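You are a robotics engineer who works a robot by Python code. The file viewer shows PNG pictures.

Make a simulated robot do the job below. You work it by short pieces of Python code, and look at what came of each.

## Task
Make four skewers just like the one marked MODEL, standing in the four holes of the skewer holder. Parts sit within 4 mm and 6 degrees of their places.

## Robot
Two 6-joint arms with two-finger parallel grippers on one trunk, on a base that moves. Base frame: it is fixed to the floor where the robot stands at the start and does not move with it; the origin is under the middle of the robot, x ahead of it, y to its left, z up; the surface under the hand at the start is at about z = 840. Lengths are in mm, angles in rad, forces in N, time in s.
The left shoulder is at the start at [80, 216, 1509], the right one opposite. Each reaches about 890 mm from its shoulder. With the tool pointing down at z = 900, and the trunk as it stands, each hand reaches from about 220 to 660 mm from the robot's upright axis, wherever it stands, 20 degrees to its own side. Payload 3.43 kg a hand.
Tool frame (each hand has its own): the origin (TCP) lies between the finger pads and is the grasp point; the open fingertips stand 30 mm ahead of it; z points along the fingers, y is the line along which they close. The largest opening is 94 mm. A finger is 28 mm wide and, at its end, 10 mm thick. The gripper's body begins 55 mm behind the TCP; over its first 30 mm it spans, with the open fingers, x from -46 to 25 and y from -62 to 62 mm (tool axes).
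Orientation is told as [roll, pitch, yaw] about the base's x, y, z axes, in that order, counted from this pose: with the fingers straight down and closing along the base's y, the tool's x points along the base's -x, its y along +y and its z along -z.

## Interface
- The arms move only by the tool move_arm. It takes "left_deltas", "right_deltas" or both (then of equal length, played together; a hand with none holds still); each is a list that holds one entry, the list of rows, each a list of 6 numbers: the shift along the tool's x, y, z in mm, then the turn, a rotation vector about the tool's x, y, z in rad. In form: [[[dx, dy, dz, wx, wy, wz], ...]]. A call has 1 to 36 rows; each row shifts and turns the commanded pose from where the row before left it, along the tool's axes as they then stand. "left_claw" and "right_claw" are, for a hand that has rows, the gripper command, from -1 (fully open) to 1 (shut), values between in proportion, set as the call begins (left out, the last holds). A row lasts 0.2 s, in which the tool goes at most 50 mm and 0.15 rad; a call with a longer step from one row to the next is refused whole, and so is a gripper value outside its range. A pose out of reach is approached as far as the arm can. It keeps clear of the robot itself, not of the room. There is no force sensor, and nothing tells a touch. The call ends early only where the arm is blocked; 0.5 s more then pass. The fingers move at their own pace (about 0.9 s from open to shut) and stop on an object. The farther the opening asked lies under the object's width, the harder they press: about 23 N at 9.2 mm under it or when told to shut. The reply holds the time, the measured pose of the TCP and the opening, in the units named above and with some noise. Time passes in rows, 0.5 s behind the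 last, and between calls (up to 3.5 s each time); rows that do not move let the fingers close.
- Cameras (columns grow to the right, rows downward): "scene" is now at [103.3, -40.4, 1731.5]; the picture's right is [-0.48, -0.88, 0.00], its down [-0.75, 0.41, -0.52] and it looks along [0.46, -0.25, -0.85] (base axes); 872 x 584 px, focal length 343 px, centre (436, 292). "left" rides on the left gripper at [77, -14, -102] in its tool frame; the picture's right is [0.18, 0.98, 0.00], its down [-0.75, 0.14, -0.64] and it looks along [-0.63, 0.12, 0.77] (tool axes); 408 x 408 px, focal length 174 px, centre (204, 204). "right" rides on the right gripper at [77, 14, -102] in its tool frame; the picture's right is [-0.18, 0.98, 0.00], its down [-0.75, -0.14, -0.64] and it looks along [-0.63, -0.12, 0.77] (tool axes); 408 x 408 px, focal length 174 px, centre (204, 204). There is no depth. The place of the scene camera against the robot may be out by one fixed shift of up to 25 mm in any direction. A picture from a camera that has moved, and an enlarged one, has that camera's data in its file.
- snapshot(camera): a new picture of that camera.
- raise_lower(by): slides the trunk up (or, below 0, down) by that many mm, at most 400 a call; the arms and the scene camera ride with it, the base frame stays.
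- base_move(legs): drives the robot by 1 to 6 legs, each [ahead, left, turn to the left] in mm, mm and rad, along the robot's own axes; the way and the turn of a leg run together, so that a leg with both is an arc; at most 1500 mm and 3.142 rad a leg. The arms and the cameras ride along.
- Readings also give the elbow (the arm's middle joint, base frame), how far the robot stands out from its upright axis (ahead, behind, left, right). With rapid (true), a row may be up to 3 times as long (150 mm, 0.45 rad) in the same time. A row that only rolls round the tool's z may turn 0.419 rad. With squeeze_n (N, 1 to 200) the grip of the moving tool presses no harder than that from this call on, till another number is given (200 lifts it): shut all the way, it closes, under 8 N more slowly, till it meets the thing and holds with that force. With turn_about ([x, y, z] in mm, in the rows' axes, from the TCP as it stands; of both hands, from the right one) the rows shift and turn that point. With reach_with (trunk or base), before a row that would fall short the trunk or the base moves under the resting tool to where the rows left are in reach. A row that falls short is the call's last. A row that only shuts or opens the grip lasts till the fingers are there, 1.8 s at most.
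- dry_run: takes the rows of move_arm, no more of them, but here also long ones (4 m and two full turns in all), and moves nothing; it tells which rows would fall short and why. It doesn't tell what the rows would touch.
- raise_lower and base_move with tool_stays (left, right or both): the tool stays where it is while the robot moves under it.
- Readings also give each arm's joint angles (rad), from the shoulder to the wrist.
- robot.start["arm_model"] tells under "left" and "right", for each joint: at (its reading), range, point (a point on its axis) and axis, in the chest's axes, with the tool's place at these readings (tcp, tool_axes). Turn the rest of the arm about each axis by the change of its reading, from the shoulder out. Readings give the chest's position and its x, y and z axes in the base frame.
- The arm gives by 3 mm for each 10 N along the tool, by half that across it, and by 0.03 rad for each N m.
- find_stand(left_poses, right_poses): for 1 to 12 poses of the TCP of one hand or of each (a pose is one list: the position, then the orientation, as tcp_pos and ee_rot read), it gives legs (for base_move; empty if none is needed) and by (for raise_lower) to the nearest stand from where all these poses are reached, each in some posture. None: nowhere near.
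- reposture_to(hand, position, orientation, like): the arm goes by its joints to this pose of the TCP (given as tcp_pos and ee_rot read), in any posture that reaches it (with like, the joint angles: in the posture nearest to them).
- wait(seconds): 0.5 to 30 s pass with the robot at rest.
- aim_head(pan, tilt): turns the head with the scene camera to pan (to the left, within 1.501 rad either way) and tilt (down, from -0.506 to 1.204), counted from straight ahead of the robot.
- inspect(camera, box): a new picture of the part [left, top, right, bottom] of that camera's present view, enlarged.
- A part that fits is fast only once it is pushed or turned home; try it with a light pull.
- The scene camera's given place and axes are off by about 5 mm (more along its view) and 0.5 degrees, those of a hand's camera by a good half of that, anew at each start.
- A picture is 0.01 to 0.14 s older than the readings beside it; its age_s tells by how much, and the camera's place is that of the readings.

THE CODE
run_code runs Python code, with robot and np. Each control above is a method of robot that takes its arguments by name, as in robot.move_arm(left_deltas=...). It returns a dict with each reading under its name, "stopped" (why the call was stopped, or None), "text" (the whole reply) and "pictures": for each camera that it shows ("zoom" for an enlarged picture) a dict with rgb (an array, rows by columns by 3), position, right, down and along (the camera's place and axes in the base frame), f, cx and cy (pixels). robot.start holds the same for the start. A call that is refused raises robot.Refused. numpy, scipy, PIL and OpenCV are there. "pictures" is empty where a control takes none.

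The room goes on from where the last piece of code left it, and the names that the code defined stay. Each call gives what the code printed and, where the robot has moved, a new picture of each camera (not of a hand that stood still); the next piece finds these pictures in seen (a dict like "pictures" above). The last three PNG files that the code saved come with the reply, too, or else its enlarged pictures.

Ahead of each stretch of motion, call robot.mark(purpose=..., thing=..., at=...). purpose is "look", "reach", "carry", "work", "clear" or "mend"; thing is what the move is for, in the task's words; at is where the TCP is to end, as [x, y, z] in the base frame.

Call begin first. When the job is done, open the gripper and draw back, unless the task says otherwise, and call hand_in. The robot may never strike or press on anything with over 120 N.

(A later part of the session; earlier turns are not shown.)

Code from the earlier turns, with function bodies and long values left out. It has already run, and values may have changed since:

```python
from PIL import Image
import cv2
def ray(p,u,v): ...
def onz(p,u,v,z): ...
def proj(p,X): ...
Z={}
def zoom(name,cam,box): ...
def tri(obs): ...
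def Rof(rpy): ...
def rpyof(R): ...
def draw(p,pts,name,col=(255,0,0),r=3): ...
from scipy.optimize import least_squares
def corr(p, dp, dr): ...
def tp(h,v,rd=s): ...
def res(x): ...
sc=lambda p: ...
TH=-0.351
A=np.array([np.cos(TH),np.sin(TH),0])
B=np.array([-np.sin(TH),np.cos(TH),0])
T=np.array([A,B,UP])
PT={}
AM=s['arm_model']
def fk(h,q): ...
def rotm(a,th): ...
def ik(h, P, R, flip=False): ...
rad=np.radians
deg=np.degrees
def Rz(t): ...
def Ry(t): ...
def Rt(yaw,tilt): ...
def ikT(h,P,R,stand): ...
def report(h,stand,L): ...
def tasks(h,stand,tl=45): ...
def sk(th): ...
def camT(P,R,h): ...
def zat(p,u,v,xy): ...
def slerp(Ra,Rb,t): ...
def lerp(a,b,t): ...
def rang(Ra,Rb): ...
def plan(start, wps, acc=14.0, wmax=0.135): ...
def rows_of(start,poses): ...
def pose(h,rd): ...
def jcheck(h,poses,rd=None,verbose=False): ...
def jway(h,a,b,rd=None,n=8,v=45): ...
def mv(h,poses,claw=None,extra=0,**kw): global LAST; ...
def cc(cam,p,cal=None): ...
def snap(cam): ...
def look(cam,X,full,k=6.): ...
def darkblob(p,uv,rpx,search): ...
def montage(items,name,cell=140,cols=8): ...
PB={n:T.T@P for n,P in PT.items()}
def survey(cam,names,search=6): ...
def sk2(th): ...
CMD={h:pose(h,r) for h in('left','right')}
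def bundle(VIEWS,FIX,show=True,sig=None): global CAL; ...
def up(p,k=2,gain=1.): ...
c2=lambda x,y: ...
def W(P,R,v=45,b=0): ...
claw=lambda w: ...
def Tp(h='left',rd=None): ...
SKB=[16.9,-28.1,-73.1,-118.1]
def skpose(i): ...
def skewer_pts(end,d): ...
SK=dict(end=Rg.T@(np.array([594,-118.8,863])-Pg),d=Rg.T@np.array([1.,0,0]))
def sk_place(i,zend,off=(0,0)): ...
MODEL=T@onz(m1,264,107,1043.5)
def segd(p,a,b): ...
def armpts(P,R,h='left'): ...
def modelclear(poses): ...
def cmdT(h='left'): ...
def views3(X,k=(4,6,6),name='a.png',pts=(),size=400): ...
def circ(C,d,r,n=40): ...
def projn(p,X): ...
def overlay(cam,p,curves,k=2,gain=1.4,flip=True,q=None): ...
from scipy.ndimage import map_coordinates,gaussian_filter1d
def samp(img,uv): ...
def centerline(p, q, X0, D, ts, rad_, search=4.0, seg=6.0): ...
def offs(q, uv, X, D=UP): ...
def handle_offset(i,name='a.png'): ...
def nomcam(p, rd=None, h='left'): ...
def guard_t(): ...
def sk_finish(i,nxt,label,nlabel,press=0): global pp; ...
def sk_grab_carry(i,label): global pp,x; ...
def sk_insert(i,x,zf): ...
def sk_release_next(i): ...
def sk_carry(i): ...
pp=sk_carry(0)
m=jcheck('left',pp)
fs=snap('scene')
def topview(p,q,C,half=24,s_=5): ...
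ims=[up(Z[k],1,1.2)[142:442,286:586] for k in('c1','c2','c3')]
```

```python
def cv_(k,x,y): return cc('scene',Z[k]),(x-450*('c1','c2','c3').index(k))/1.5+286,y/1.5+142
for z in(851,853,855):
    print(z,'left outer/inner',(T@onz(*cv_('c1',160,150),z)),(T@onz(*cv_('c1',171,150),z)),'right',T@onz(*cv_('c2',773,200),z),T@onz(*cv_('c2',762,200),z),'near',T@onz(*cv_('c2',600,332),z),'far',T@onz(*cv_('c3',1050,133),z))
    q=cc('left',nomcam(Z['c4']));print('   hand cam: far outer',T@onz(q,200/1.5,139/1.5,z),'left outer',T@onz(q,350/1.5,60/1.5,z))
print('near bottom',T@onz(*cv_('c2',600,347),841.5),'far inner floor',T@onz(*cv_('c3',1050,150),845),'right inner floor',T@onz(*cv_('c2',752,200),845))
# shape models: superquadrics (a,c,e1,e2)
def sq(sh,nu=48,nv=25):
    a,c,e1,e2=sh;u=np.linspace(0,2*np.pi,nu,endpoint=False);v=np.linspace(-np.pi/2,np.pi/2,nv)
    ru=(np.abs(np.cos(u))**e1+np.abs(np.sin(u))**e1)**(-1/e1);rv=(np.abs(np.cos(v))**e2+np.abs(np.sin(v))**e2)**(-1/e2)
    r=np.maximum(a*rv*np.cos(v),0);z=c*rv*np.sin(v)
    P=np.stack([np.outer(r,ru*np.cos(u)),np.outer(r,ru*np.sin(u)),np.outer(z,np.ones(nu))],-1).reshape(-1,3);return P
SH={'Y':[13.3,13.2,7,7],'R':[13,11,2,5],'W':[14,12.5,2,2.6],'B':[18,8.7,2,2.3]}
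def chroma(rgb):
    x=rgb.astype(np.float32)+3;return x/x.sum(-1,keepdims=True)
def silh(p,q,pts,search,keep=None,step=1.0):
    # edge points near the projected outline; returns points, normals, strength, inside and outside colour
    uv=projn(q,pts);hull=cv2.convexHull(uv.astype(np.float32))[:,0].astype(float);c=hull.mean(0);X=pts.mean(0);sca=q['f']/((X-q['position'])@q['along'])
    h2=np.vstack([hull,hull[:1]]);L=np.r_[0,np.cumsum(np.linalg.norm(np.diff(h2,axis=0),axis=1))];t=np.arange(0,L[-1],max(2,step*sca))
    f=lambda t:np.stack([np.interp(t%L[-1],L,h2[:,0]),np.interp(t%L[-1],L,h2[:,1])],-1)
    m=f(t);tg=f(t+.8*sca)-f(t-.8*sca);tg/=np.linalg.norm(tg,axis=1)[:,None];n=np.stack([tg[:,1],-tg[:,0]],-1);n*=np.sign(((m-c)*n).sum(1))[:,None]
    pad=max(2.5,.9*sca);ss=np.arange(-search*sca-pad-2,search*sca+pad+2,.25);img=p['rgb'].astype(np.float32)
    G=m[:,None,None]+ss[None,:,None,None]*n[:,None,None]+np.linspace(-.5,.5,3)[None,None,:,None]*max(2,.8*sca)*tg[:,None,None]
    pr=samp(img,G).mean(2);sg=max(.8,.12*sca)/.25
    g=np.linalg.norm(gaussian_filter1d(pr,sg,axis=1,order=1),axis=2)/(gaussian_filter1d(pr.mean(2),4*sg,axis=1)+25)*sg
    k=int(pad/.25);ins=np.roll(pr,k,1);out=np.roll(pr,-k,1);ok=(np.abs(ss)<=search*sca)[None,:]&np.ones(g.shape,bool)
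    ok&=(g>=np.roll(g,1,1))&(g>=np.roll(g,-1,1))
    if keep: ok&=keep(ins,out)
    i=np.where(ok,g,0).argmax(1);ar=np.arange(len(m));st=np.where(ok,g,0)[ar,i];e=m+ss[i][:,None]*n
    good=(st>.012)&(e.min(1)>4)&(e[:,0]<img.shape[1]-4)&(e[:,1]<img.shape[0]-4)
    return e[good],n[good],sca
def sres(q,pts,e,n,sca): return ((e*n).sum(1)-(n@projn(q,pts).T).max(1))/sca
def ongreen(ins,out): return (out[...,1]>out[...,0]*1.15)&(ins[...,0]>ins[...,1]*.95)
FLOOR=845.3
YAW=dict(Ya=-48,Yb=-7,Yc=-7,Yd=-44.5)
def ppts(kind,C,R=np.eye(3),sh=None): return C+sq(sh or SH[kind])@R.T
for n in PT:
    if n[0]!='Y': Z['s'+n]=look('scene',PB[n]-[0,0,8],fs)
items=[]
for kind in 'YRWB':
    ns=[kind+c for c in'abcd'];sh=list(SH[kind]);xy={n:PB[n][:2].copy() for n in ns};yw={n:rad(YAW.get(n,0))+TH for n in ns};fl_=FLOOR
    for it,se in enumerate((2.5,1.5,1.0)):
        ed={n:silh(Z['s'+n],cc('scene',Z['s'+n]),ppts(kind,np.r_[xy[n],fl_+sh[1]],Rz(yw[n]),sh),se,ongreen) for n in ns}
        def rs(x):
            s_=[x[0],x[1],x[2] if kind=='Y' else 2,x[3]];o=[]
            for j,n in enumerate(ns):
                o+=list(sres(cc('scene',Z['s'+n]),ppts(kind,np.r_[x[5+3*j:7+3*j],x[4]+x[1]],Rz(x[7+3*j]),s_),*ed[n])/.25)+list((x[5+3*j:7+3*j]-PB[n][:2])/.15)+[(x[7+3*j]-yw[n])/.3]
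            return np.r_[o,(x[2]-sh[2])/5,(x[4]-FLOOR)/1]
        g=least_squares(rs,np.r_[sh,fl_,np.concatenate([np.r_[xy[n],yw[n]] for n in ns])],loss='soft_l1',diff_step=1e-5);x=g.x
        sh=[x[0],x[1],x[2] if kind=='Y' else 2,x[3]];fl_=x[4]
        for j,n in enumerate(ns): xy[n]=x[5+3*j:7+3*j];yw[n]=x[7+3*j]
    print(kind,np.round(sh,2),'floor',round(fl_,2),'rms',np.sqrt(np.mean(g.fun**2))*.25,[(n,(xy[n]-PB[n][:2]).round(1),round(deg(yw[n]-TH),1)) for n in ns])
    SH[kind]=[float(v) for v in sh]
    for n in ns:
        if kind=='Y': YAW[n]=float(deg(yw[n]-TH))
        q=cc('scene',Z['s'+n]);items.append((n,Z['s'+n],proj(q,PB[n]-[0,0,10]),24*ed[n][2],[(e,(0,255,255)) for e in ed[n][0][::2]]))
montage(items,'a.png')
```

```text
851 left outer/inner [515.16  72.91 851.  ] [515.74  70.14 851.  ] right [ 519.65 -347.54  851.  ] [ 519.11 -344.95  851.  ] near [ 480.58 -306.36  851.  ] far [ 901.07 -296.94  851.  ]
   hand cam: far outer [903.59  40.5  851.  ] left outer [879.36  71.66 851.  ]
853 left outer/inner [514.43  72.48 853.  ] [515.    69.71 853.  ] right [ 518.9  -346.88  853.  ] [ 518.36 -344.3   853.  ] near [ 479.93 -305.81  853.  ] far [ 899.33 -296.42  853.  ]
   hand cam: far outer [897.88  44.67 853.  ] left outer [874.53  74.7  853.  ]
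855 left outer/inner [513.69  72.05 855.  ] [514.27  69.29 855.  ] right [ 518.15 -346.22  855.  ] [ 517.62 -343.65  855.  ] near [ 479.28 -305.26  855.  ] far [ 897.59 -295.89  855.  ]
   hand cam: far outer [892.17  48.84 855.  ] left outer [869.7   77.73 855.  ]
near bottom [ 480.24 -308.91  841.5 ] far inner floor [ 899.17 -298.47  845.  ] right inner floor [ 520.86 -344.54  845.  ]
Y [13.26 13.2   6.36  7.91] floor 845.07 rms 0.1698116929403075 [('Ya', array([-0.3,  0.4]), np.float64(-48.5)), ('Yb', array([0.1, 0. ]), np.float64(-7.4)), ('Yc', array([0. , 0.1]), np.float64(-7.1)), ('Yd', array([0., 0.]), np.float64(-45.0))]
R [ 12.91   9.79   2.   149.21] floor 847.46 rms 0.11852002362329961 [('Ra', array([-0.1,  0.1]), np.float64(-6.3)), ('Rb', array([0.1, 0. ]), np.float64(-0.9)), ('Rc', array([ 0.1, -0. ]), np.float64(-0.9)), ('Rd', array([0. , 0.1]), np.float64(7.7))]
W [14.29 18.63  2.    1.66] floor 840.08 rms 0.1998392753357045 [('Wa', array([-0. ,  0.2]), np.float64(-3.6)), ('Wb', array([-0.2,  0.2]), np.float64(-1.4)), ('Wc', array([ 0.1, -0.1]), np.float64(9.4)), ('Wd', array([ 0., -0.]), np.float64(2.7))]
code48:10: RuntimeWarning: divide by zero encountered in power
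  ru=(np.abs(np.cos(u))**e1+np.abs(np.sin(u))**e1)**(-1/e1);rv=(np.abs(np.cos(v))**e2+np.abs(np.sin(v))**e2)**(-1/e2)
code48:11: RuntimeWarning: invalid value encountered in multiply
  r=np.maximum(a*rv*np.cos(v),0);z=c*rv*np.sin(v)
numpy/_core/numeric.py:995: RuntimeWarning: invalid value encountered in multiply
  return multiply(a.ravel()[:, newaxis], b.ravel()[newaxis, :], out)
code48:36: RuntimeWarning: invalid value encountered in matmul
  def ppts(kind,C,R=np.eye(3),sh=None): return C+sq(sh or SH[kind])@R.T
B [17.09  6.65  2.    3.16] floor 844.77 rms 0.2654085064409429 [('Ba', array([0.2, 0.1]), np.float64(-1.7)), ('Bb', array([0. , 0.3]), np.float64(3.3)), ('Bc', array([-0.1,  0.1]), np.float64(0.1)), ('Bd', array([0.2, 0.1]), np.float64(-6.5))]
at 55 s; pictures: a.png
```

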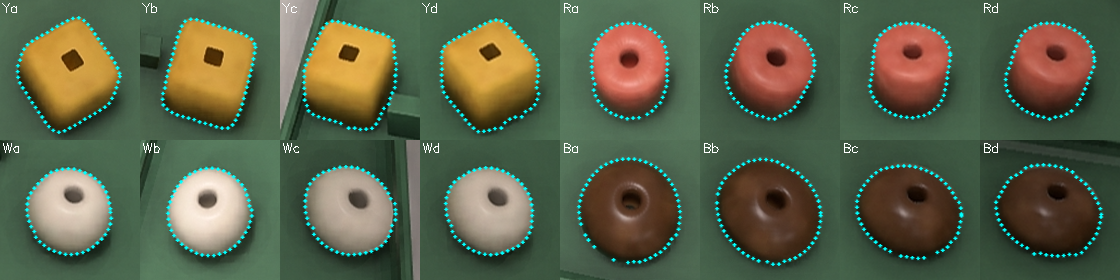

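```python
SH={'Y':[13.25,13.2,6.4,7.5],'R':[13.1,11.1,2,7.],'W':[14.2,12.4,2,2.6],'B':[17.2,8.6,2,2.3]};FLOOR=845.2
PT={n:T@PB[n] for n in PT};ONTRAY=set(PT)
def boxpts(lo,hi,st=3.):
    ax=[np.linspace(l,h,max(2,int(np.ceil((h-l)/st))+1)) for l,h in zip(lo,hi)];G=np.stack(np.meshgrid(*ax,indexing='ij'),-1).reshape(-1,3)
    return G[np.any(np.isclose(G,lo)|np.isclose(G,hi),axis=1)]
Cc=np.array([[.1846,.9828,0],[-.7537,.1422,-.6417],[-.6308,.1178,.767]]).T
CAMP=np.array([77,-14,-102.])+boxpts([-15,-15,-32],[15,15,0],5)@Cc.T
BODY=np.vstack([boxpts([-25,-62,-120],[25,62,-55],8),boxpts([-46,-20,-105],[-25,20,-55],6),boxpts([-42,-42,-245],[42,42,-120],14)])
def fingers(w,wmin=None):
    a=(wmin or w)/2;f=np.vstack([boxpts([-14,a,8],[14,w/2+10,30],2.5),boxpts([-14,a,-55],[14,w/2+15,8],4)]);return np.vstack([f,f*[1,-1,1]])
def dbox(X,lo,hi):
    d=np.maximum(np.array(lo)-X,X-np.array(hi));return np.linalg.norm(np.maximum(d,0),axis=1)+np.minimum(d.max(1),0)
def dcyl(X,c,r,z0,z1):
    d=np.stack([np.hypot(X[:,0]-c[0],X[:,1]-c[1])-r,np.maximum(z0-X[:,2],X[:,2]-z1)],1);return np.linalg.norm(np.maximum(d,0),axis=1)+np.minimum(d.max(1),0)
STATIC=[([480,70,800],[901,73,852.5]),([480,-347.5,800],[901,-344.3,852.5]),([480,-347,800],[483,73,852.5]),([898,-347,800],[901,73,852.5]),
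 ([725.8,-138,800],[733.8,37,861]),([610,-138,800],[618,37,856]),([856,118,800],[924,430,882]),([836,108,800],[944,440,852]),([1005,-600,0],[1100,600,2000])]
STATIC+=[([725.8,b-7.5,800],[733.8,b+7.5,865.5]) for b in SKB]+[([610,b-12,800],[618,b+12,861]) for b in SKB]
def clear(X,skip=(),tray=None,rods=(0,1,2,3)):
    d=[dbox(X,lo,hi).min() for lo,hi in STATIC]
    for n in (ONTRAY if tray is None else tray):
        if n in skip: continue
        a,c=SH[n[0]][:2]
        d.append(dbox((X-np.r_[PT[n][:2],0])@Rz(rad(YAW[n])),[-a,-a,0],[a,a,FLOOR+2*c]).min() if n[0]=='Y' else dcyl(X,PT[n],a,0,FLOOR+2*c).min())
    for i in rods:
        H=T@PB[f'H{i}'];d+=[dcyl(X,H,3,0,1044).min(),dcyl(X,H,18,0,1006).min()]
    return min(d)
TILT=45;HC=dict(Y=4,R=3,W=3,B=2.2)
def grasp(n,yaw,hc=None,dl=0,tilt=TILT):
    R=Rt(yaw,tilt);fw=Rz(rad(yaw))@[1,0,0];corner=np.r_[PT[n][:2],FLOOR+(hc or HC[n[0]])]+dl*fw
    P=corner-R@[14,0,30];C=np.r_[PT[n][:2],FLOOR+SH[n[0]][1]];return P,R,R.T@(C-P)
def rate(n,yaw,tray,hc=None,dl=0,gap=5,zc=1310):
    P,R,c=grasp(n,yaw,hc,dl);w=2*SH[n[0]][0];F=fingers(w+2*gap,w)@R.T+P
    cf=clear(F,[n],tray);cb=clear(np.vstack([CAMP,BODY])@R.T+P,[n],tray)
    st=(110.5,-100.5,-9.7,zc);q,E,mg=ikT('left',P,R,st);rg=np.array(AM['left']['range']);lim=np.minimum(q-rg[:,0],rg[:,1]-q);lim[2]=9
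    return f"{n} yaw {yaw:5.0f} fing {cf:5.1f} body {cb:5.1f} reach {mg:4.0f} lim {deg(lim.min()):3.0f} q {np.round(deg(q[[0,1,3,4,5,6]]))} elb {E.round()}"
for n in('Ya','Yb','Yc','Yd'):
    for y in(YAW[n],YAW[n]+90,YAW[n]-90):
        if abs(y)<100: print(rate(n,y,ONTRAY))
print(rate('Yc',YAW['Yc'],ONTRAY,10.5,5,4));print(rate('Yb',YAW['Yb'],ONTRAY,10,-6,4),'\n',rate('Yb',YAW['Yb'],ONTRAY,13.5,0,4))
for n in PT:
    if n[0]!='Y':
        for y in ((0,-20,-40) if n not in('Wb','Wc') else (20,0,-30,-45,-60,-75)): print(rate(n,y,ONTRAY))
```

```text
Ya yaw   -48 fing  19.0 body  39.1 reach  307 lim  21 q [-21. -16. 126.  13. -67. -18.] elb [171. 132. 952.]
Ya yaw    42 fing  14.3 body  39.1 reach  192 lim   3 q [ -51.    8.  101.  -48. -112.   84.] elb [269.  22. 957.]
Yb yaw    -7 fing  -3.2 body  29.9 reach  253 lim  32 q [-36.  -4. 115. -27. -75.  37.] elb [235.  88. 946.]
Yb yaw    83 fing   8.4 body  14.6 reach   70 lim  -8 q [ -39.   32.   65.  -40. -123.  117.] elb [ 374.  -70. 1023.]
Yb yaw   -97 fing   8.3 body  20.8 reach  183 lim  16 q [ -4.  10.  98.  45. -99. -72.] elb [322.  75. 960.]
Yc yaw    -7 fing  -3.9 body  28.7 reach  226 lim  38 q [  6.   2. 109.   2. -65.  -3.] elb [273.  95. 949.]
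Yc yaw    83 fing   5.4 body  17.3 reach   80 lim   8 q [ -12.   30.   69.  -45. -107.   95.] elb [ 423.   19. 1015.]
Yc yaw   -97 fing   5.3 body  52.2 reach   71 lim   7 q [  21.   32.   65.   45. -108.  -98.] elb [ 444.  144. 1022.]
Yd yaw   -45 fing  22.0 body  29.9 reach  125 lim  42 q [ 13.  21.  83.  34. -73. -49.] elb [389. 109. 985.]
Yd yaw    45 fing  24.9 body  17.9 reach   93 lim  33 q [-12.  27.  73. -41. -82.  66.] elb [ 410.   25. 1005.]
Yc yaw    -7 fing   0.6 body  33.0 reach  226 lim  38 q [  5.   3. 109.   2. -67.  -3.] elb [280.  95. 950.]
Yb yaw    -7 fing   0.8 body  35.9 reach  260 lim  31 q [-37.  -4. 116. -27. -76.  37.] elb [233.  91. 946.] 
 Yb yaw    -7 fing  -0.7 body  39.4 reach  259 lim  31 q [-36.  -3. 116. -27. -76.  36.] elb [237.  87. 946.]
Ra yaw     0 fing  10.3 body  50.9 reach  342 lim  14 q [-29. -26. 133. -28. -71.  39.] elb [125. 178. 969.]
Ra yaw   -20 fing   5.0 body  42.1 reach  352 lim  12 q [-12. -30. 135.  -1. -60.   2.] elb [ 88. 154. 977.]
Ra yaw   -40 fing   4.9 body  33.0 reach  344 lim  14 q [  5. -27. 133.  26. -69. -36.] elb [ 95. 110. 970.]
Rb yaw     0 fing   6.7 body  33.9 reach  186 lim  33 q [-48.   9.  99. -37. -82.  54.] elb [276.  19. 958.]
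Rb yaw   -20 fing   9.3 body  30.0 reach  217 lim  40 q [-42.   3. 107. -23. -71.  31.] elb [261.  53. 951.]
Rb yaw   -40 fing   7.8 body  28.7 reach  230 lim  37 q [-34.   1. 110.  -3. -65.   3.] elb [256.  70. 948.]
Rc yaw     0 fing  42.7 body  36.4 reach  122 lim  53 q [-12.  21.  82. -17. -62.  24.] elb [380.  38. 986.]
Rc yaw   -20 fing  35.0 body  30.8 reach  129 lim  56 q [ -5.  20.  84.   4. -59.  -6.] elb [379.  58. 982.]
Rc yaw   -40 fing  30.3 body  15.0 reach  114 lim  51 q [  1.  23.  80.  24. -64. -34.] elb [398.  72. 990.]
Rd yaw     0 fing  16.1 body  16.6 reach   66 lim  53 q [-30.  33.  63. -30. -62.  45.] elb [ 402.  -45. 1026.]
Rd yaw   -20 fing   9.0 body  33.4 reach   88 lim  59 q [-24.  28.  71. -12. -56.  17.] elb [ 394.  -15. 1008.]
Rd yaw   -40 fing   4.6 body  10.2 reach   89 lim  59 q [-18.  28.  72.  10. -56. -14.] elb [ 404.    3. 1008.]
Wa yaw     0 fing   7.7 body  10.8 reach  182 lim  42 q [-29.  10.  98. -28. -73.  39.] elb [303.  36. 960.]
Wa yaw   -20 fing   1.7 body  13.1 reach  201 lim  44 q [-22.   6. 103.  -9. -65.  13.] elb [291.  57. 954.]
Wa yaw   -40 fing   4.4 body  25.6 reach  199 lim  45 q [-14.   7. 102.  12. -66. -16.] elb [298.  66. 955.]
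Wb yaw    20 fing   1.0 body  48.0 reach  342 lim  14 q [-27. -26. 133. -37. -80.  54.] elb [123. 175. 969.]
Wb yaw     0 fing   0.7 body  54.1 reach  360 lim  11 q [-13. -33. 136. -18. -62.  25.] elb [ 74. 162. 985.]
Wb yaw   -30 fing   2.2 body  50.1 reach  355 lim  12 q [ 17. -31. 135.  27. -68. -39.] elb [ 73.  81. 980.]
Wb yaw   -45 fing   5.1 body  50.1 reach  338 lim  15 q [ 25. -25. 132.  38. -83. -57.] elb [109.  67. 966.]
Wb yaw   -60 fing   8.7 body  51.3 reach  316 lim  19 q [ 29. -18. 128.  44. -96. -69.] elb [150.  73. 955.]
Wb yaw   -75 fing  10.2 body  54.2 reach  289 lim   7 q [  29.  -12.  122.   48. -108.  -78.] elb [190.  86. 948.]
Wc yaw    20 fing  -1.4 body  48.0 reach   96 lim  19 q [-59.  26.  74. -45. -96.  81.] elb [ 297.  -82. 1002.]
Wc yaw     0 fing  -0.4 body  48.0 reach  142 lim  30 q [-57.  18.  88. -41. -85.  63.] elb [282. -35. 976.]
Wc yaw   -30 fing  -1.2 body  38.1 reach  192 lim  46 q [-50.   8. 101. -22. -69.  30.] elb [269.  23. 957.]
Wc yaw   -45 fing  -1.5 body  33.6 reach  203 lim  44 q [-45.   6. 103.  -7. -65.  10.] elb [269.  38. 954.]
Wc yaw   -60 fing   0.7 body  28.5 reach  202 lim  44 q [-38.   6. 103.   9. -65. -12.] elb [276.  42. 954.]
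Wc yaw   -75 fing   5.2 body  20.9 reach  190 lim  45 q [-33.   8. 100.  24. -70. -33.] elb [292.  38. 957.]
Wd yaw     0 fing   2.5 body  28.2 reach  141 lim  35 q [-48.  18.  87. -37. -80.  56.] elb [304. -25. 976.]
Wd yaw   -20 fing   7.0 body  28.9 reach  173 lim  46 q [-43.  12.  96. -24. -69.  33.] elb [292.  11. 963.]
Wd yaw   -40 fing  13.7 body  32.4 reach  188 lim  47 q [-36.   9. 100.  -4. -64.   6.] elb [290.  32. 958.]
Ba yaw     0 fing   9.3 body  60.9 reach  316 lim  19 q [-47. -19. 128. -36. -82.  53.] elb [180. 167. 955.]
Ba yaw   -20 fing   7.7 body  49.0 reach  337 lim  15 q [-36. -25. 132. -19. -66.  27.] elb [142. 184. 966.]
Ba yaw   -40 fing   1.7 body  38.7 reach  341 lim  14 q [-20. -26. 133.   9. -62. -12.] elb [115. 161. 969.]
Bb yaw     0 fing  26.7 body  47.5 reach  204 lim  28 q [-55.   6. 104. -40. -87.  59.] elb [256.  32. 953.]
Bb yaw   -20 fing  19.5 body  42.8 reach  238 lim  36 q [-50.  -1. 111. -28. -75.  39.] elb [241.  71. 947.]
Bb yaw   -40 fing   9.8 body  28.3 reach  256 lim  32 q [-42.  -5. 115.  -9. -67.  12.] elb [230.  92. 946.]
Bc yaw     0 fing  21.1 body  11.9 reach   89 lim  47 q [-35.  28.  72. -33. -68.  49.] elb [ 369.  -44. 1007.]
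Bc yaw   -20 fing  11.4 body  14.3 reach  114 lim  55 q [-30.  23.  80. -16. -60.  22.] elb [360. -13. 991.]
Bc yaw   -40 fing   7.2 body  10.7 reach  119 lim  57 q [-24.  22.  81.   6. -58.  -8.] elb [367.   6. 987.]
Bd yaw     0 fing  16.6 body  28.8 reach    2 lim  19 q [-30.  55.  21. -39. -46.  59.] elb [ 472. -103. 1134.]
Bd yaw   -20 fing  15.4 body  21.9 reach   24 lim  41 q [-25.  44.  43. -15. -44.  21.] elb [ 455.  -60. 1076.]
Bd yaw   -40 fing   9.8 body  22.8 reach   26 lim  42 q [-20.  44.  44.  11. -44. -15.] elb [ 466.  -37. 1073.]
at 55 s; pictures: none, as the robot has not moved
```

```python
for hc,dl in((7,-10),(8,-10),(9,-9),(9,-11)): print(hc,dl,rate('Yb',YAW['Yb'],ONTRAY,hc,dl,4))
for hc,dl in((10.5,8),(11.5,7),(12,6),(12,8)): print(hc,dl,rate('Yc',YAW['Yc'],ONTRAY,hc,dl,4))
GY=dict(Ya=YAW['Ya'],Yb=YAW['Yb'],Yc=YAW['Yc'],Yd=YAW['Yd'],Ra=-3,Rb=-20,Rc=-5,Rd=-12,Wa=0,Wb=-50,Wc=-78,Wd=-35,Ba=-10,Bb=-15,Bc=-15,Bd=-27)
ZC=1320
for n,y in GY.items():
    P,R,c=grasp(n,y);dz=[0,0,1399.6-ZC];P0,R0_=cmdT()
    wp=[W(P0+[-60,0,100],Rt(0,45))[:2],W(P+dz+[0,0,70],R)[:2],W(P+dz,R)[:2]]
    print(n,robot.dry_run(left_deltas=[rows_of(CMD['left'],wp)])['text'][:200],'|',rate(n,y,ONTRAY,zc=ZC)[13:70])
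```

```text
7 -10 Yb yaw    -7 fing   1.4 body  32.9 reach  260 lim  31 q [-37.  -5. 116. -28. -76.  38.] elb [230.  93. 946.]
8 -10 Yb yaw    -7 fing   2.3 body  33.9 reach  261 lim  31 q [-37.  -5. 116. -28. -76.  38.] elb [231.  93. 946.]
9 -9 Yb yaw    -7 fing   2.1 body  34.9 reach  261 lim  31 q [-37.  -4. 116. -28. -76.  37.] elb [231.  92. 946.]
9 -11 Yb yaw    -7 fing   3.6 body  34.9 reach  262 lim  30 q [-37.  -5. 117. -28. -76.  38.] elb [230.  94. 946.]
10.5 8 Yc yaw    -7 fing   2.1 body  32.4 reach  224 lim  39 q [  5.   3. 108.   2. -66.  -3.] elb [283.  95. 950.]
11.5 7 Yc yaw    -7 fing   2.2 body  33.5 reach  225 lim  39 q [  5.   3. 108.   2. -67.  -3.] elb [282.  95. 950.]
12 6 Yc yaw    -7 fing   2.1 body  34.2 reach  226 lim  38 q [  5.   3. 109.   2. -67.  -3.] elb [281.  95. 950.]
12 8 Yc yaw    -7 fing   2.1 body  33.8 reach  225 lim  39 q [  5.   3. 108.   2. -67.  -3.] elb [283.  95. 950.]
Ya every row is in reach | fing  19.0 body  39.1 reach  299 lim  23 q [-21. -16. 124
Yb every row is in reach | fing  -3.2 body  29.9 reach  246 lim  34 q [-36.  -4. 113
Yc every row is in reach | fing  -3.9 body  28.7 reach  220 lim  40 q [  6.   1. 107
Yd every row is in reach | fing  22.0 body  29.9 reach  119 lim  43 q [ 13.  21.  81
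Ra every row is in reach | fing   9.7 body  50.7 reach  336 lim  15 q [-27. -28. 132
Rb every row is in reach | fing   9.3 body  30.0 reach  211 lim  42 q [-42.   3. 105
Rc every row is in reach | fing  41.0 body  37.6 reach  121 lim  56 q [-10.  20.  82
Rd every row is in reach | fing  12.2 body  27.2 reach   77 lim  59 q [-27.  30.  67
Wa every row is in reach | fing   7.7 body  10.8 reach  176 lim  44 q [-29.  10.  97
Wb left hand would fall short: row 3 (row 3: the arm would meet the robot's body; short by 67.0 mm and 0.0 rad; the last pose is in reach with the trunk moved by -100.0 mm; with reach_with the robot look | fing   6.2 body  50.5 reach  323 lim  18 q [ 27. -23. 129
Wc every row is in reach | fing   6.2 body  14.9 reach  180 lim  45 q [-32.   9.  98
Wd every row is in reach | fing  12.5 body  30.9 reach  180 lim  49 q [-38.   9.  98
Ba every row is in reach | fing  11.0 body  54.2 reach  320 lim  18 q [-42. -23. 129
Bb every row is in reach | fing  21.6 body  47.2 reach  224 lim  39 q [-52.   0. 108
Bc every row is in reach | fing  13.9 body  12.5 reach  104 lim  55 q [-31.  24.  77
Bd every row is in reach | fing  13.3 body  23.8 reach   23 lim  40 q [-23.  44.  42
at 55 s; pictures: scene
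```

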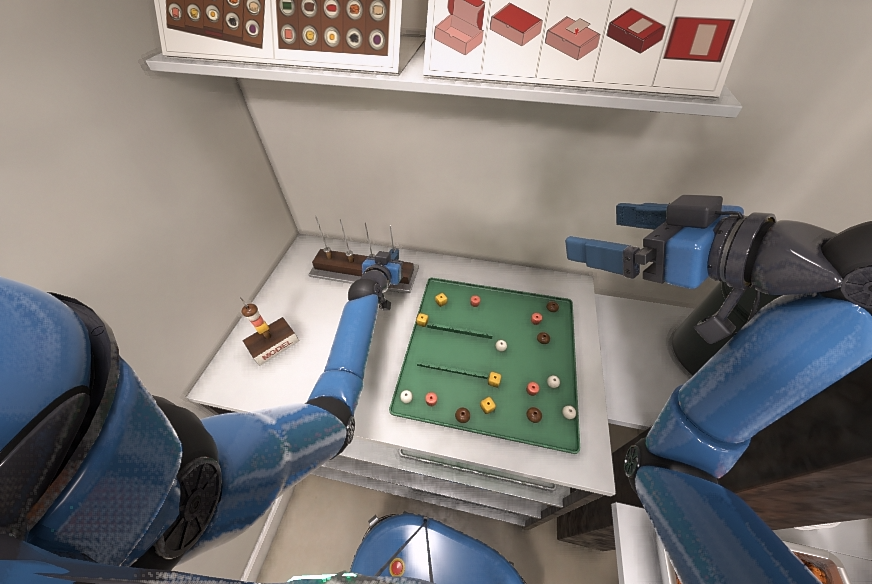

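```python
def dr(n,y,zc):
    P,R,c=grasp(n,y);dz=[0,0,1399.6-zc];P0,R0_=cmdT()
    wp=[W(P0+[-60,0,100],Rt(0,45))[:2],W(P+dz+[0,0,70],R)[:2],W(P+dz,R)[:2]]
    print(n,y,zc,robot.dry_run(left_deltas=[rows_of(CMD['left'],wp)])['text'][:95],'|',rate(n,y,ONTRAY,zc=zc)[13:])
for zc in(1320,1399.6):
    for y in(60,50,42,-42,-50,-65,-78): dr('Wb',y,zc)
dr('Yb',YAW['Yb']-90,1320);dr('Yc',YAW['Yc']-90,1320);dr('Yc',YAW['Yc']+90,1320);dr('Yc',YAW['Yc']-90,1350);dr('Bd',-27,1340)
```

```text
Wb 60 1320 left hand would fall short: row 2 (row 2: joint 5 at its end (1 is at the shoulder); short by 2 | fing   8.7 body  24.4 reach  268 lim   4 q [ -32.   -9.  118.  -48. -111.   84.] elb [211. 112. 956.]
Wb 50 1320 every row is in reach | fing   6.2 body  36.2 reach  286 lim  11 q [ -32.  -13.  122.  -47. -104.   78.] elb [190. 130. 959.]
Wb 42 1320 every row is in reach | fing   4.4 body  39.0 reach  300 lim  17 q [-32. -17. 125. -45. -98.  73.] elb [174. 145. 963.]
Wb -42 1320 left hand would fall short: row 2, 3 (row 2: the arm would meet the robot's body; short by 7.0  | fing   4.4 body  50.2 reach  334 lim  16 q [ 24. -27. 131.  37. -78. -55.] elb [100.  67. 980.]
Wb -50 1320 left hand would fall short: row 3 (row 3: the arm would meet the robot's body; short by 67.0 mm | fing   6.2 body  50.5 reach  323 lim  18 q [ 27. -23. 129.  41. -86. -63.] elb [121.  67. 973.]
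Wb -65 1320 every row is in reach | fing  10.2 body  52.0 reach  299 lim  16 q [ 29. -17. 124.  45. -99. -74.] elb [162.  76. 962.]
Wb -78 1320 left hand would fall short: row 2 (row 2: joint 5 at its end (1 is at the shoulder); short by 1 | fing  10.2 body  55.1 reach  276 lim   7 q [  29.  -11.  120.   48. -108.  -82.] elb [196.  88. 957.]
Wb 60 1399.6 every row is in reach | fing   8.7 body  24.4 reach  208 lim  14 q [ -32.  -10.  104.  -45. -101.   95.] elb [ 205.  116. 1036.]
Wb 50 1399.6 every row is in reach | fing   6.2 body  36.2 reach  224 lim  21 q [-32. -14. 108. -45. -94.  89.] elb [ 186.  135. 1039.]
Wb 42 1399.6 every row is in reach | fing   4.4 body  39.0 reach  236 lim  27 q [-32. -18. 111. -45. -88.  83.] elb [ 170.  149. 1043.]
Wb -42 1399.6 left hand would fall short: row 2, 3 (row 2: the arm would meet the robot's body; short by 34.0 | fing   4.4 body  50.2 reach  264 lim  30 q [ 24. -27. 117.  40. -67. -64.] elb [  99.   67. 1060.]
Wb -50 1399.6 left hand would fall short: row 2, 3 (row 2: the arm would meet the robot's body; short by 29.0 | fing   6.2 body  50.5 reach  256 lim  32 q [ 27. -24. 115.  42. -75. -72.] elb [ 118.   66. 1053.]
Wb -65 1399.6 every row is in reach | fing  10.2 body  52.0 reach  235 lim  26 q [ 29. -17. 111.  45. -89. -84.] elb [ 156.   74. 1043.]
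Wb -78 1399.6 every row is in reach | fing  10.2 body  55.1 reach  215 lim  17 q [ 29. -12. 106.  45. -98. -92.] elb [ 189.   86. 1037.]
Yb -97.42088327885139 1320 every row is in reach | fing   8.3 body  20.8 reach  177 lim  18 q [ -4.  10.  97.  45. -97. -74.] elb [320.  76. 969.]
Yc -97.06176204534893 1320 every row is in reach | fing   5.3 body  52.2 reach   66 lim   8 q [  21.   32.   63.   44. -107. -100.] elb [ 444.  144. 1032.]
Yc 82.93823795465107 1320 every row is in reach | fing   5.4 body  17.3 reach   75 lim  10 q [ -12.   30.   67.  -45. -105.   96.] elb [ 423.   19. 1025.]
Yc -97.06176204534893 1350 every row is in reach | fing   5.3 body  52.2 reach   51 lim  12 q [  21.   32.   57.   43. -103. -104.] elb [ 446.  144. 1064.]
Bd -27 1340 every row is in reach | fing  13.3 body  23.8 reach   14 lim  33 q [-23.  45.  35.  -7. -36.  10.] elb [ 464.  -55. 1111.]
at 55 s; pictures: scene
```

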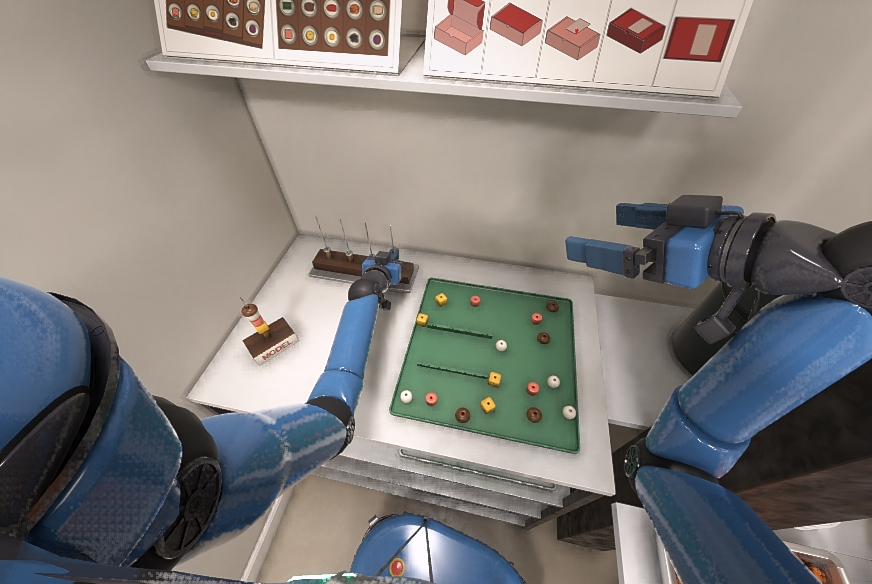

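```python
GY.update(Wb=46,Yb=YAW['Yb']-90,Yc=YAW['Yc']-90)
STACK={i:[] for i in range(4)};SEAT0=916.0
def stacktop(i): return SEAT0+sum(2*SH[n[0]][1] for n in STACK[i])
def clear2(X,skip=(),norod=()):
    d=[clear(X,skip,rods=())]
    for i in range(4):
        if i in norod: continue
        H=T@PB[f'H{i}'];d+=[dcyl(X,H,2.5,0,1044).min(),dcyl(X,H,18 if STACK[i] else 11,0,stacktop(i)).min()]
    d+=[dcyl(X,MODEL,3,0,1046).min(),dcyl(X,MODEL,18,0,1008).min()]
    return min(d)
def pathclear(poses,w,skip=(),held=None,norod=()):
    H=np.vstack([fingers(w),CAMP,BODY]+([held] if held is not None else []));c=[clear2((H@R.T+P)@T.T,skip,norod) for P,R in poses]
    print('  clearance per row',np.round(c).astype(int).tolist(),'model',round(modelclear(poses)));return np.array(c)
def check(pp):
    m=jcheck('left',pp);d=robot.dry_run(left_deltas=[rows_of(CMD['left'],pp)])['text'];print('  ',d);return d.startswith('every')
P0,R0_=cmdT();P,R,c=grasp('Yd',GY['Yd'])
robot.mark(purpose='clear',thing='fourth skewer',at=(T.T@(P0+[-45,0,20])).tolist())
r=mv('left',plan(CMD['left'],[W(P0+[0,0,1.5],R0_,4)]),claw(37),extra=1)
pp=plan(CMD['left'],[W(P0+[-45,0,20],R0_,25,25),W(P+[0,0,100],R,45)]);cl=pathclear(pp,37)
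if check(pp) and cl.min()>0 and r['left_opening']>30:
    robot.mark(purpose='reach',thing='yellow cube',at=(T.T@P).tolist())
    r=mv('left',pp);ch0=np.array(r['chest position'])
    r=robot.raise_lower(by=-75);LAST=r;print(r['text'])
    CMD['left']=(CMD['left'][0]+[0,0,-75],CMD['left'][1]);CMD['right']=pose('right',r)
    print('err',T@(pose('left',r)[0]-CMD['left'][0]))
```

```text
t=56.2 stopped=None tcpT=[871.2 167.9 940.3] err=[-1.5 -0.4 -1.5] rot err(mrad)=[6. 1. 5.] open=36.8 chest=[68.5, -131.9, 1399.6]
  clearance per row [8, 17, 27, 28, 42, 63, 69, 74, 76, 77, 78] model 192
  11 rows, min reach margin 88, min joint margin 40.2, max joint step 8
   every row is in reach
t=58.8 stopped=None tcpT=[806.1  24.5 980.9] err=[-2.3 -0.7  0.6] rot err(mrad)=[2. 5. 1.] open=36.8 chest=[68.9, -131.9, 1399.6]
t: 60.3
left_tcp_pos: [765.0, -254.0, 906.9]
left_ee_rot: [-0.003, -0.781, -1.133]
left_opening: 36.8
left_joint angles: [0.229, 0.37, 0.0, 1.478, 0.576, -1.312, -0.836]
left_elbow: [398.7, -33.2, 999.8]
right_tcp_pos: [467.2, -429.7, 1271.4]
right_ee_rot: [-0.001, -1.115, 0.528]
right_opening: 94.0
right_joint angles: [0.009, 0.627, 0.0, 2.374, 1.002, -1.953, -0.134]
right_elbow: [237.4, -481.3, 1051.0]
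trunk travel left (down, up): [-656.0, 184.0]
robot x, y, heading: [64.9, -132.1, -0.521]
stands out: [709.0, 408.0, 385.0, 338.0]
chest position: [68.3, -131.0, 1324.8]
chest axes: [[0.8674, -0.4975, -0.0003], [0.4975, 0.8674, -0.0001], [0.0003, -0.0001, 1.0]]
head pan, tilt: [0.38, 0.878]
err [-2.72 -0.65  1.59]
at 60 s; pictures: scene, right, left
```

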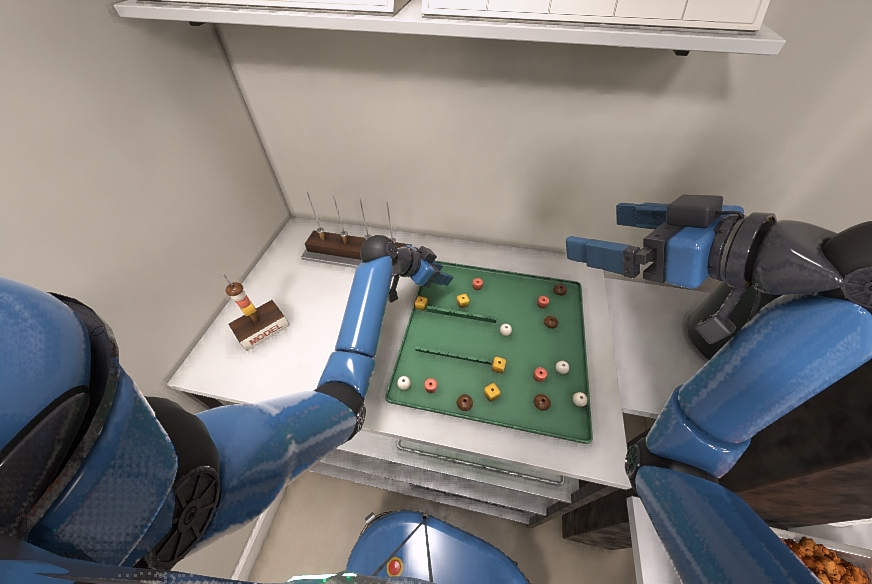

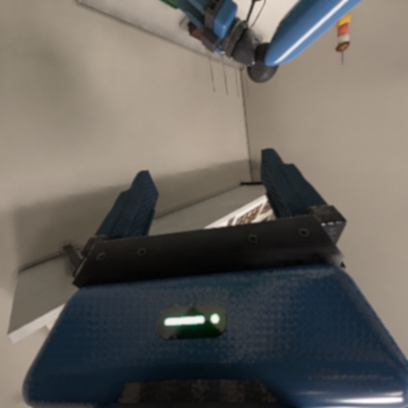

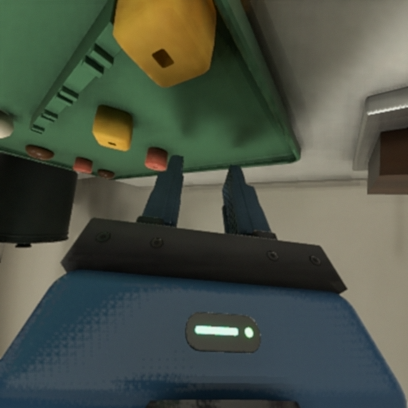

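```python
fs=snap('scene');fl=snap('left')
Xn=onz(cc('scene',fs),463,298,871.6);print(T@Xn,T@onz(cc('left',fl),111,143,871.6))
PB['Yd']=Xn
o1,i1=survey('scene',[n for n in PB if n[0]!='H'],4);montage(i1,'a.png')
for n,cam,p,uv in o1: print(n,(T@(onz(cc(cam,p),*uv,PB[n][2])-PB[n]))[:2].round(1),end='; ')
p=look('scene',T.T@np.array([790,-10,860]),fs,5);Image.fromarray(p['rgb']).save('b.png')
p=look('left',Xn,fl,4);Image.fromarray(up(p,1.3,1.3)[::-1,::-1]).save('c.png')
```

```text
[766.27 -47.6  871.6 ] [766.51 -49.34 871.6 ]
Ya [-0.7  0.3]; Yb [-0.   0.1]; Yc [0.1 0.1]; Yd [ 0.3 -0.7]; Ra [-0.4  0.1]; Rb [-0.2  0.2]; Rc [-0.3  0.1]; Rd [-0.3  0.3]; Wa [-0.4  0.3]; Wb [-0.6  0.1]; Wc [-0.2  0.1]; Wd [-0.1  0.1]; Ba [-0.2  0.2]; Bb [-0.3  0.2]; Bc [-0.3  0.1]; Bd [-0.2  0.2];
at 60 s; pictures: a.png, b.png, c.png
```

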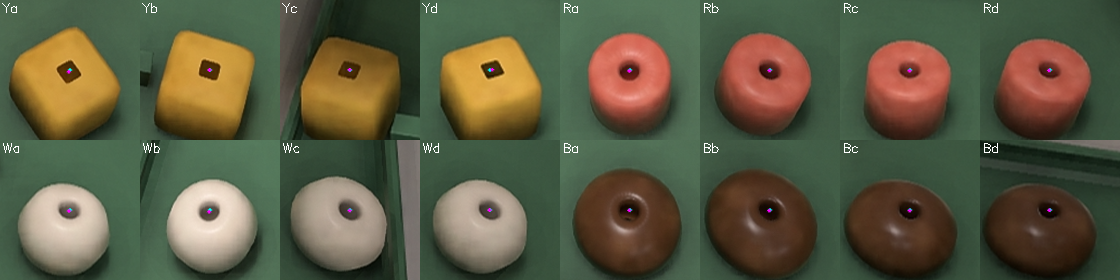

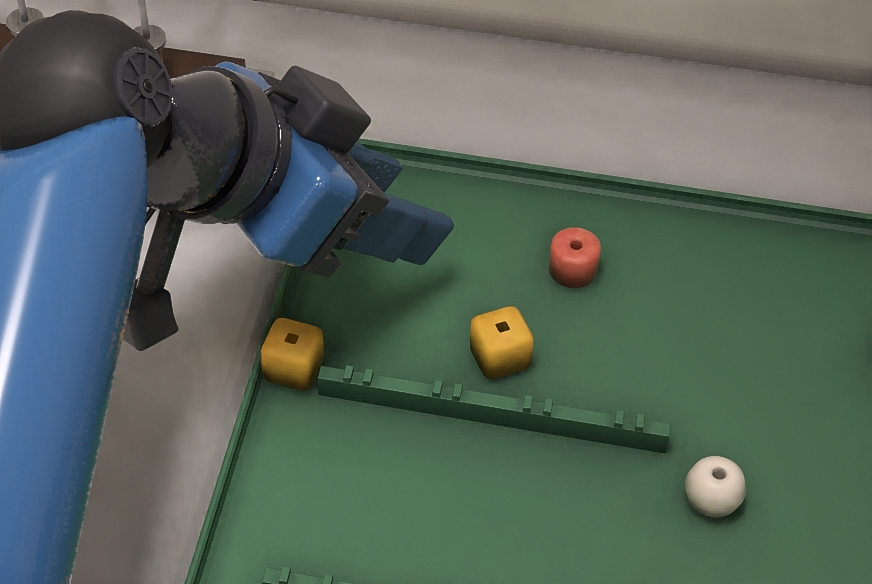

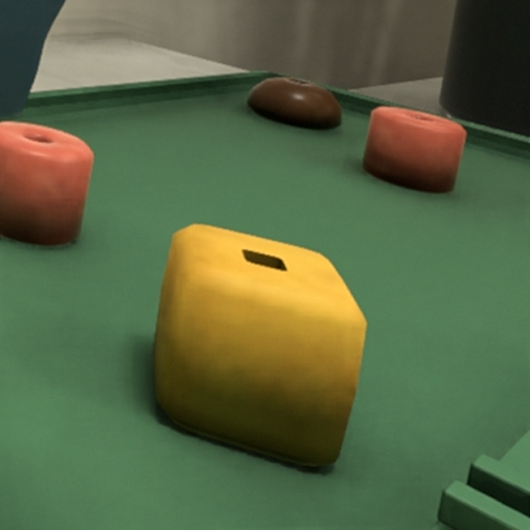

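```python
def fit_tray(n,fs=None,yaws=None):
    fs=fs or snap('scene');p=look('scene',PB[n]-[0,0,8],fs);q=cc('scene',p);k=n[0];zc=FLOOR+SH[k][1];best=None
    for y0 in (yaws or [YAW.get(n,0)]):
        x=np.r_[PB[n][:2],rad(y0)+TH]
        for se in(3,1.5,1.):
            ed=silh(p,q,ppts(k,np.r_[x[:2],zc],Rz(x[2])),se,ongreen)
            if len(ed[0])<15: break
            x0=x.copy();g=least_squares(lambda x:np.r_[sres(q,ppts(k,np.r_[x[:2],zc],Rz(x[2])),*ed)/.25,(x[2]-x0[2])/.5],x0,loss='soft_l1',diff_step=1e-5);x=g.x
        else:
            s_=len(ed[0])-2*g.cost
            if best is None or s_>best[0]: best=(s_,x,len(ed[0]),np.sqrt(np.mean(g.fun**2))*.25)
    return best
b=fit_tray('Yd',fs,[10,20,30]);print(b,T@np.r_[b[1][:2],0],deg(b[1][2]-TH))
PB['Yd'][:2]=b[1][:2];PT['Yd']=T@PB['Yd'];YAW['Yd']=float(deg(b[1][2]-TH))
for y in(YAW['Yd'],YAW['Yd']-90): print(rate('Yd',y,ONTRAY,zc=1325))
print(rate('Yc',GY['Yc'],ONTRAY,zc=1325))
```

```text
(np.float64(82.47350830416153), array([ 703.33, -308.97,    0.21]), 112, np.float64(0.13949371463330282)) [766.68 -48.3    0.  ] 32.14231197438008
Yd yaw    32 fing   2.0 body  13.0 reach  127 lim  35 q [-20.  19.  84. -39. -80.  61.] elb [357.  25. 994.]
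Yd yaw   -58 fing   2.5 body  28.7 reach  136 lim  38 q [  8.  17.  86.  37. -77. -56.] elb [366.  94. 989.]
Yc yaw   -97 fing   5.3 body  52.2 reach   64 lim   9 q [  21.   32.   62.   44. -106. -100.] elb [ 444.  144. 1038.]
at 60 s; pictures: 416_zoom.png
```

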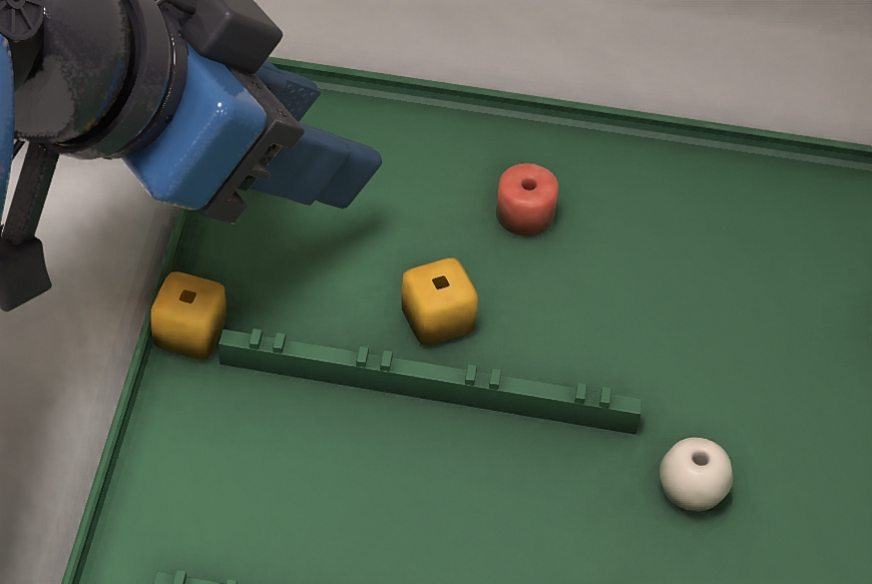

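```python
GY['Yd']=YAW['Yd']-90;GP={'Yd':(8,1.5)}
print(rate('Yd',GY['Yd'],ONTRAY,8,1.5,5,1325))
def G(n): return grasp(n,GY[n],*GP.get(n,(None,0)))
P,R,c=G('Yd');P0,R0_=cmdT()
pp=plan(CMD['left'],[W((P0+P)/2+[0,0,26],slerp(R0_,R,.6),25,30),W(P+[-2,3,27],R,20,14),W(P,R,9)]);cl=pathclear(pp,37)
def inhand(p,kind,c,Rp=np.eye(3),searches=(4,2,1),keep=None,free=(0,1,2),rd=None,sh=None):
    # part centre in the left tool frame, from its outline in the left camera
    Pm,Rm=pose('left',rd or LAST);q=cc('left',nomcam(p,rd));c=np.array(c,float);c0=c.copy()
    for se in searches:
        ed=silh(p,q,ppts(kind,Pm+Rm@c,Rm@Rp,sh),se,keep)
        g=least_squares(lambda x:np.r_[sres(q,ppts(kind,Pm+Rm@x,Rm@Rp,sh),*ed)/.15,(x-c0)/4],c,loss='cauchy',diff_step=None);c=g.x
    return c,ed,g
if check(pp) and cl.min()>1:
    robot.mark(purpose='reach',thing='yellow cube',at=(T.T@P).tolist())
    r=mv('left',pp)
    Pm,Rm=pose('left',LAST);p=look('left',Pm+Rm@c,nomcam(snap('left')),5);Z['gY']=p
    hull=lambda q,pts:pts[cv2.convexHull(projn(q,pts).astype(np.float32),returnPoints=False)[:,0]]
    Rp=R.T@Rz(rad(GY['Yd']));q=cc('left',nomcam(p))
    Image.fromarray(overlay('left',p,[hull(q,ppts('Y',Pm+Rm@c,Rm@Rp))],2,1.5,q=q)).save('a.png');print(c)
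```

```text
Yd yaw   -58 fing   5.0 body  32.7 reach  138 lim  38 q [  8.  17.  87.  37. -77. -55.] elb [367.  94. 990.]
  clearance per row [32, 18, 15, 13, 6, 5, 5, 5] model 236
  8 rows, min reach margin 131, min joint margin 34.0, max joint step 2
   every row is in reach
t=62.1 stopped=None tcpT=[758.8 -39.2 884.6] err=[-2.6  0.8  0.3] rot err(mrad)=[-1. -0.  3.] open=36.8 chest=[68.3, -131.0, 1324.8]
[11.38 -0.   25.26]
at 62 s; pictures: scene, left, a.png
```

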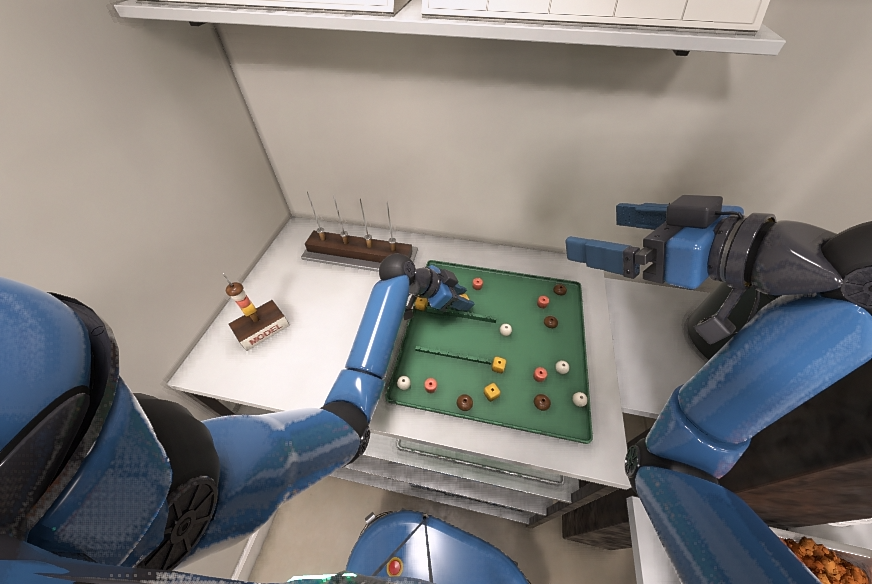

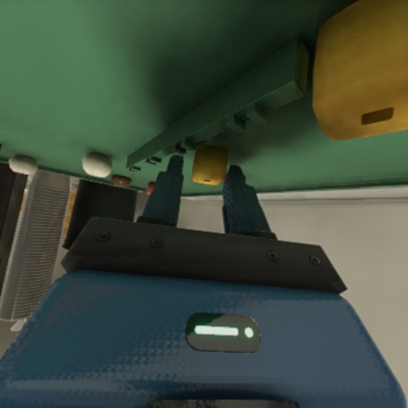

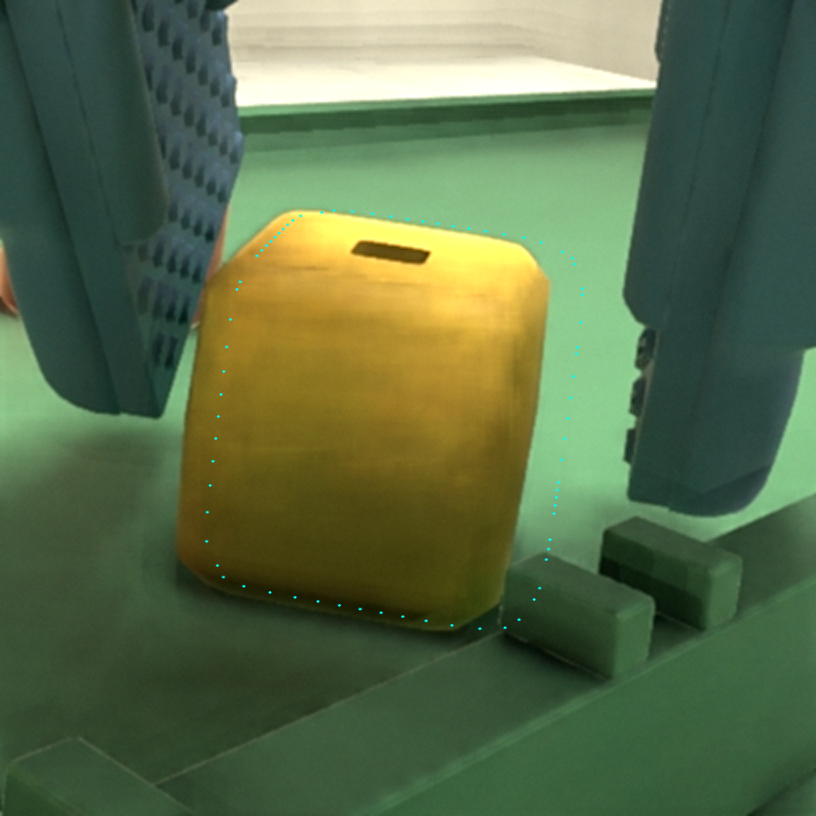

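```python
def hsv(x):
    x=np.clip(x,0,255).astype(np.float32)/255;return cv2.cvtColor(x.reshape(-1,1,3),cv2.COLOR_RGB2HSV).reshape(x.shape)
def iskind(k,x):
    h=hsv(x);H,S_,V=h[...,0],h[...,1],h[...,2]
    if k=='Y': return (H>30)&(H<68)&(S_>.55)
    if k=='R': return ((H<28)|(H>345))&(S_>.38)
    if k=='B': return ((H<48)|(H>350))&(S_>.38)
    if k=='W': return (S_<.42)&((H<110)|(S_<.1))&(V>.2)
def keepk(k,nofinger=False):
    def f(ins,out):
        m=iskind(k,ins)
        if k!='W': m&=~iskind(k,out)
        if nofinger: h=hsv(out);m&=~((h[...,0]>160)&(h[...,0]<260)&(h[...,1]>.12))
        return m
    return f
c1,ed,g=inhand(Z['gY'],'Y',c,Rp,keep=keepk('Y',True));print(c,c1,len(ed[0]),np.sqrt(np.mean(g.fun**2))*.15)
def show_fit(p,q,ed,pts,k=1.5,gain=1.5,flip=True):
    im=up(p,k,gain);uv=cv2.convexHull(projn(q,pts).astype(np.float32))[:,0]*k-.5
    cv2.polylines(im,[(uv*16).astype(np.int32)],True,(255,0,255),1,cv2.LINE_AA,4)
    for m in ed[0]*k-.5: cv2.circle(im,(int(m[0]*16),int(m[1]*16)),18,(0,255,255),-1,cv2.LINE_AA,4)
    return im[::-1,::-1] if flip else im
im0=show_fit(Z['gY'],q,ed,ppts('Y',Pm+Rm@c1,Rm@Rp))
Pc,Rc=CMD['left']
r=mv('left',[(Pc+Rc@[0,c1[1],0],Rc)],claw(26.5-5.5),extra=4)
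Pm,Rm=pose('left',LAST);p=look('left',Pm+Rm@c,nomcam(snap('left')),5);q=cc('left',nomcam(p))
c2,ed,g=inhand(p,'Y',c1*[1,0,1],Rp,keep=keepk('Y',True));print(c2,len(ed[0]),np.sqrt(np.mean(g.fun**2))*.15)
Image.fromarray(np.hstack([im0,show_fit(p,q,ed,ppts('Y',Pm+Rm@c2,Rm@Rp))])).save('a.png')
```

```text
[11.38 -0.   25.26] [10.99  2.75 26.86] 107 0.31771267362131617
t=63.2 stopped=None tcpT=[761.5 -38.2 885.2] err=[-2.3  0.3  0.9] rot err(mrad)=[ 0. -2.  4.] open=24.5 chest=[68.2, -131.0, 1324.8]
[11.8   0.33 25.48] 96 0.33146951287713416
at 63 s; pictures: scene, left, a.png
```

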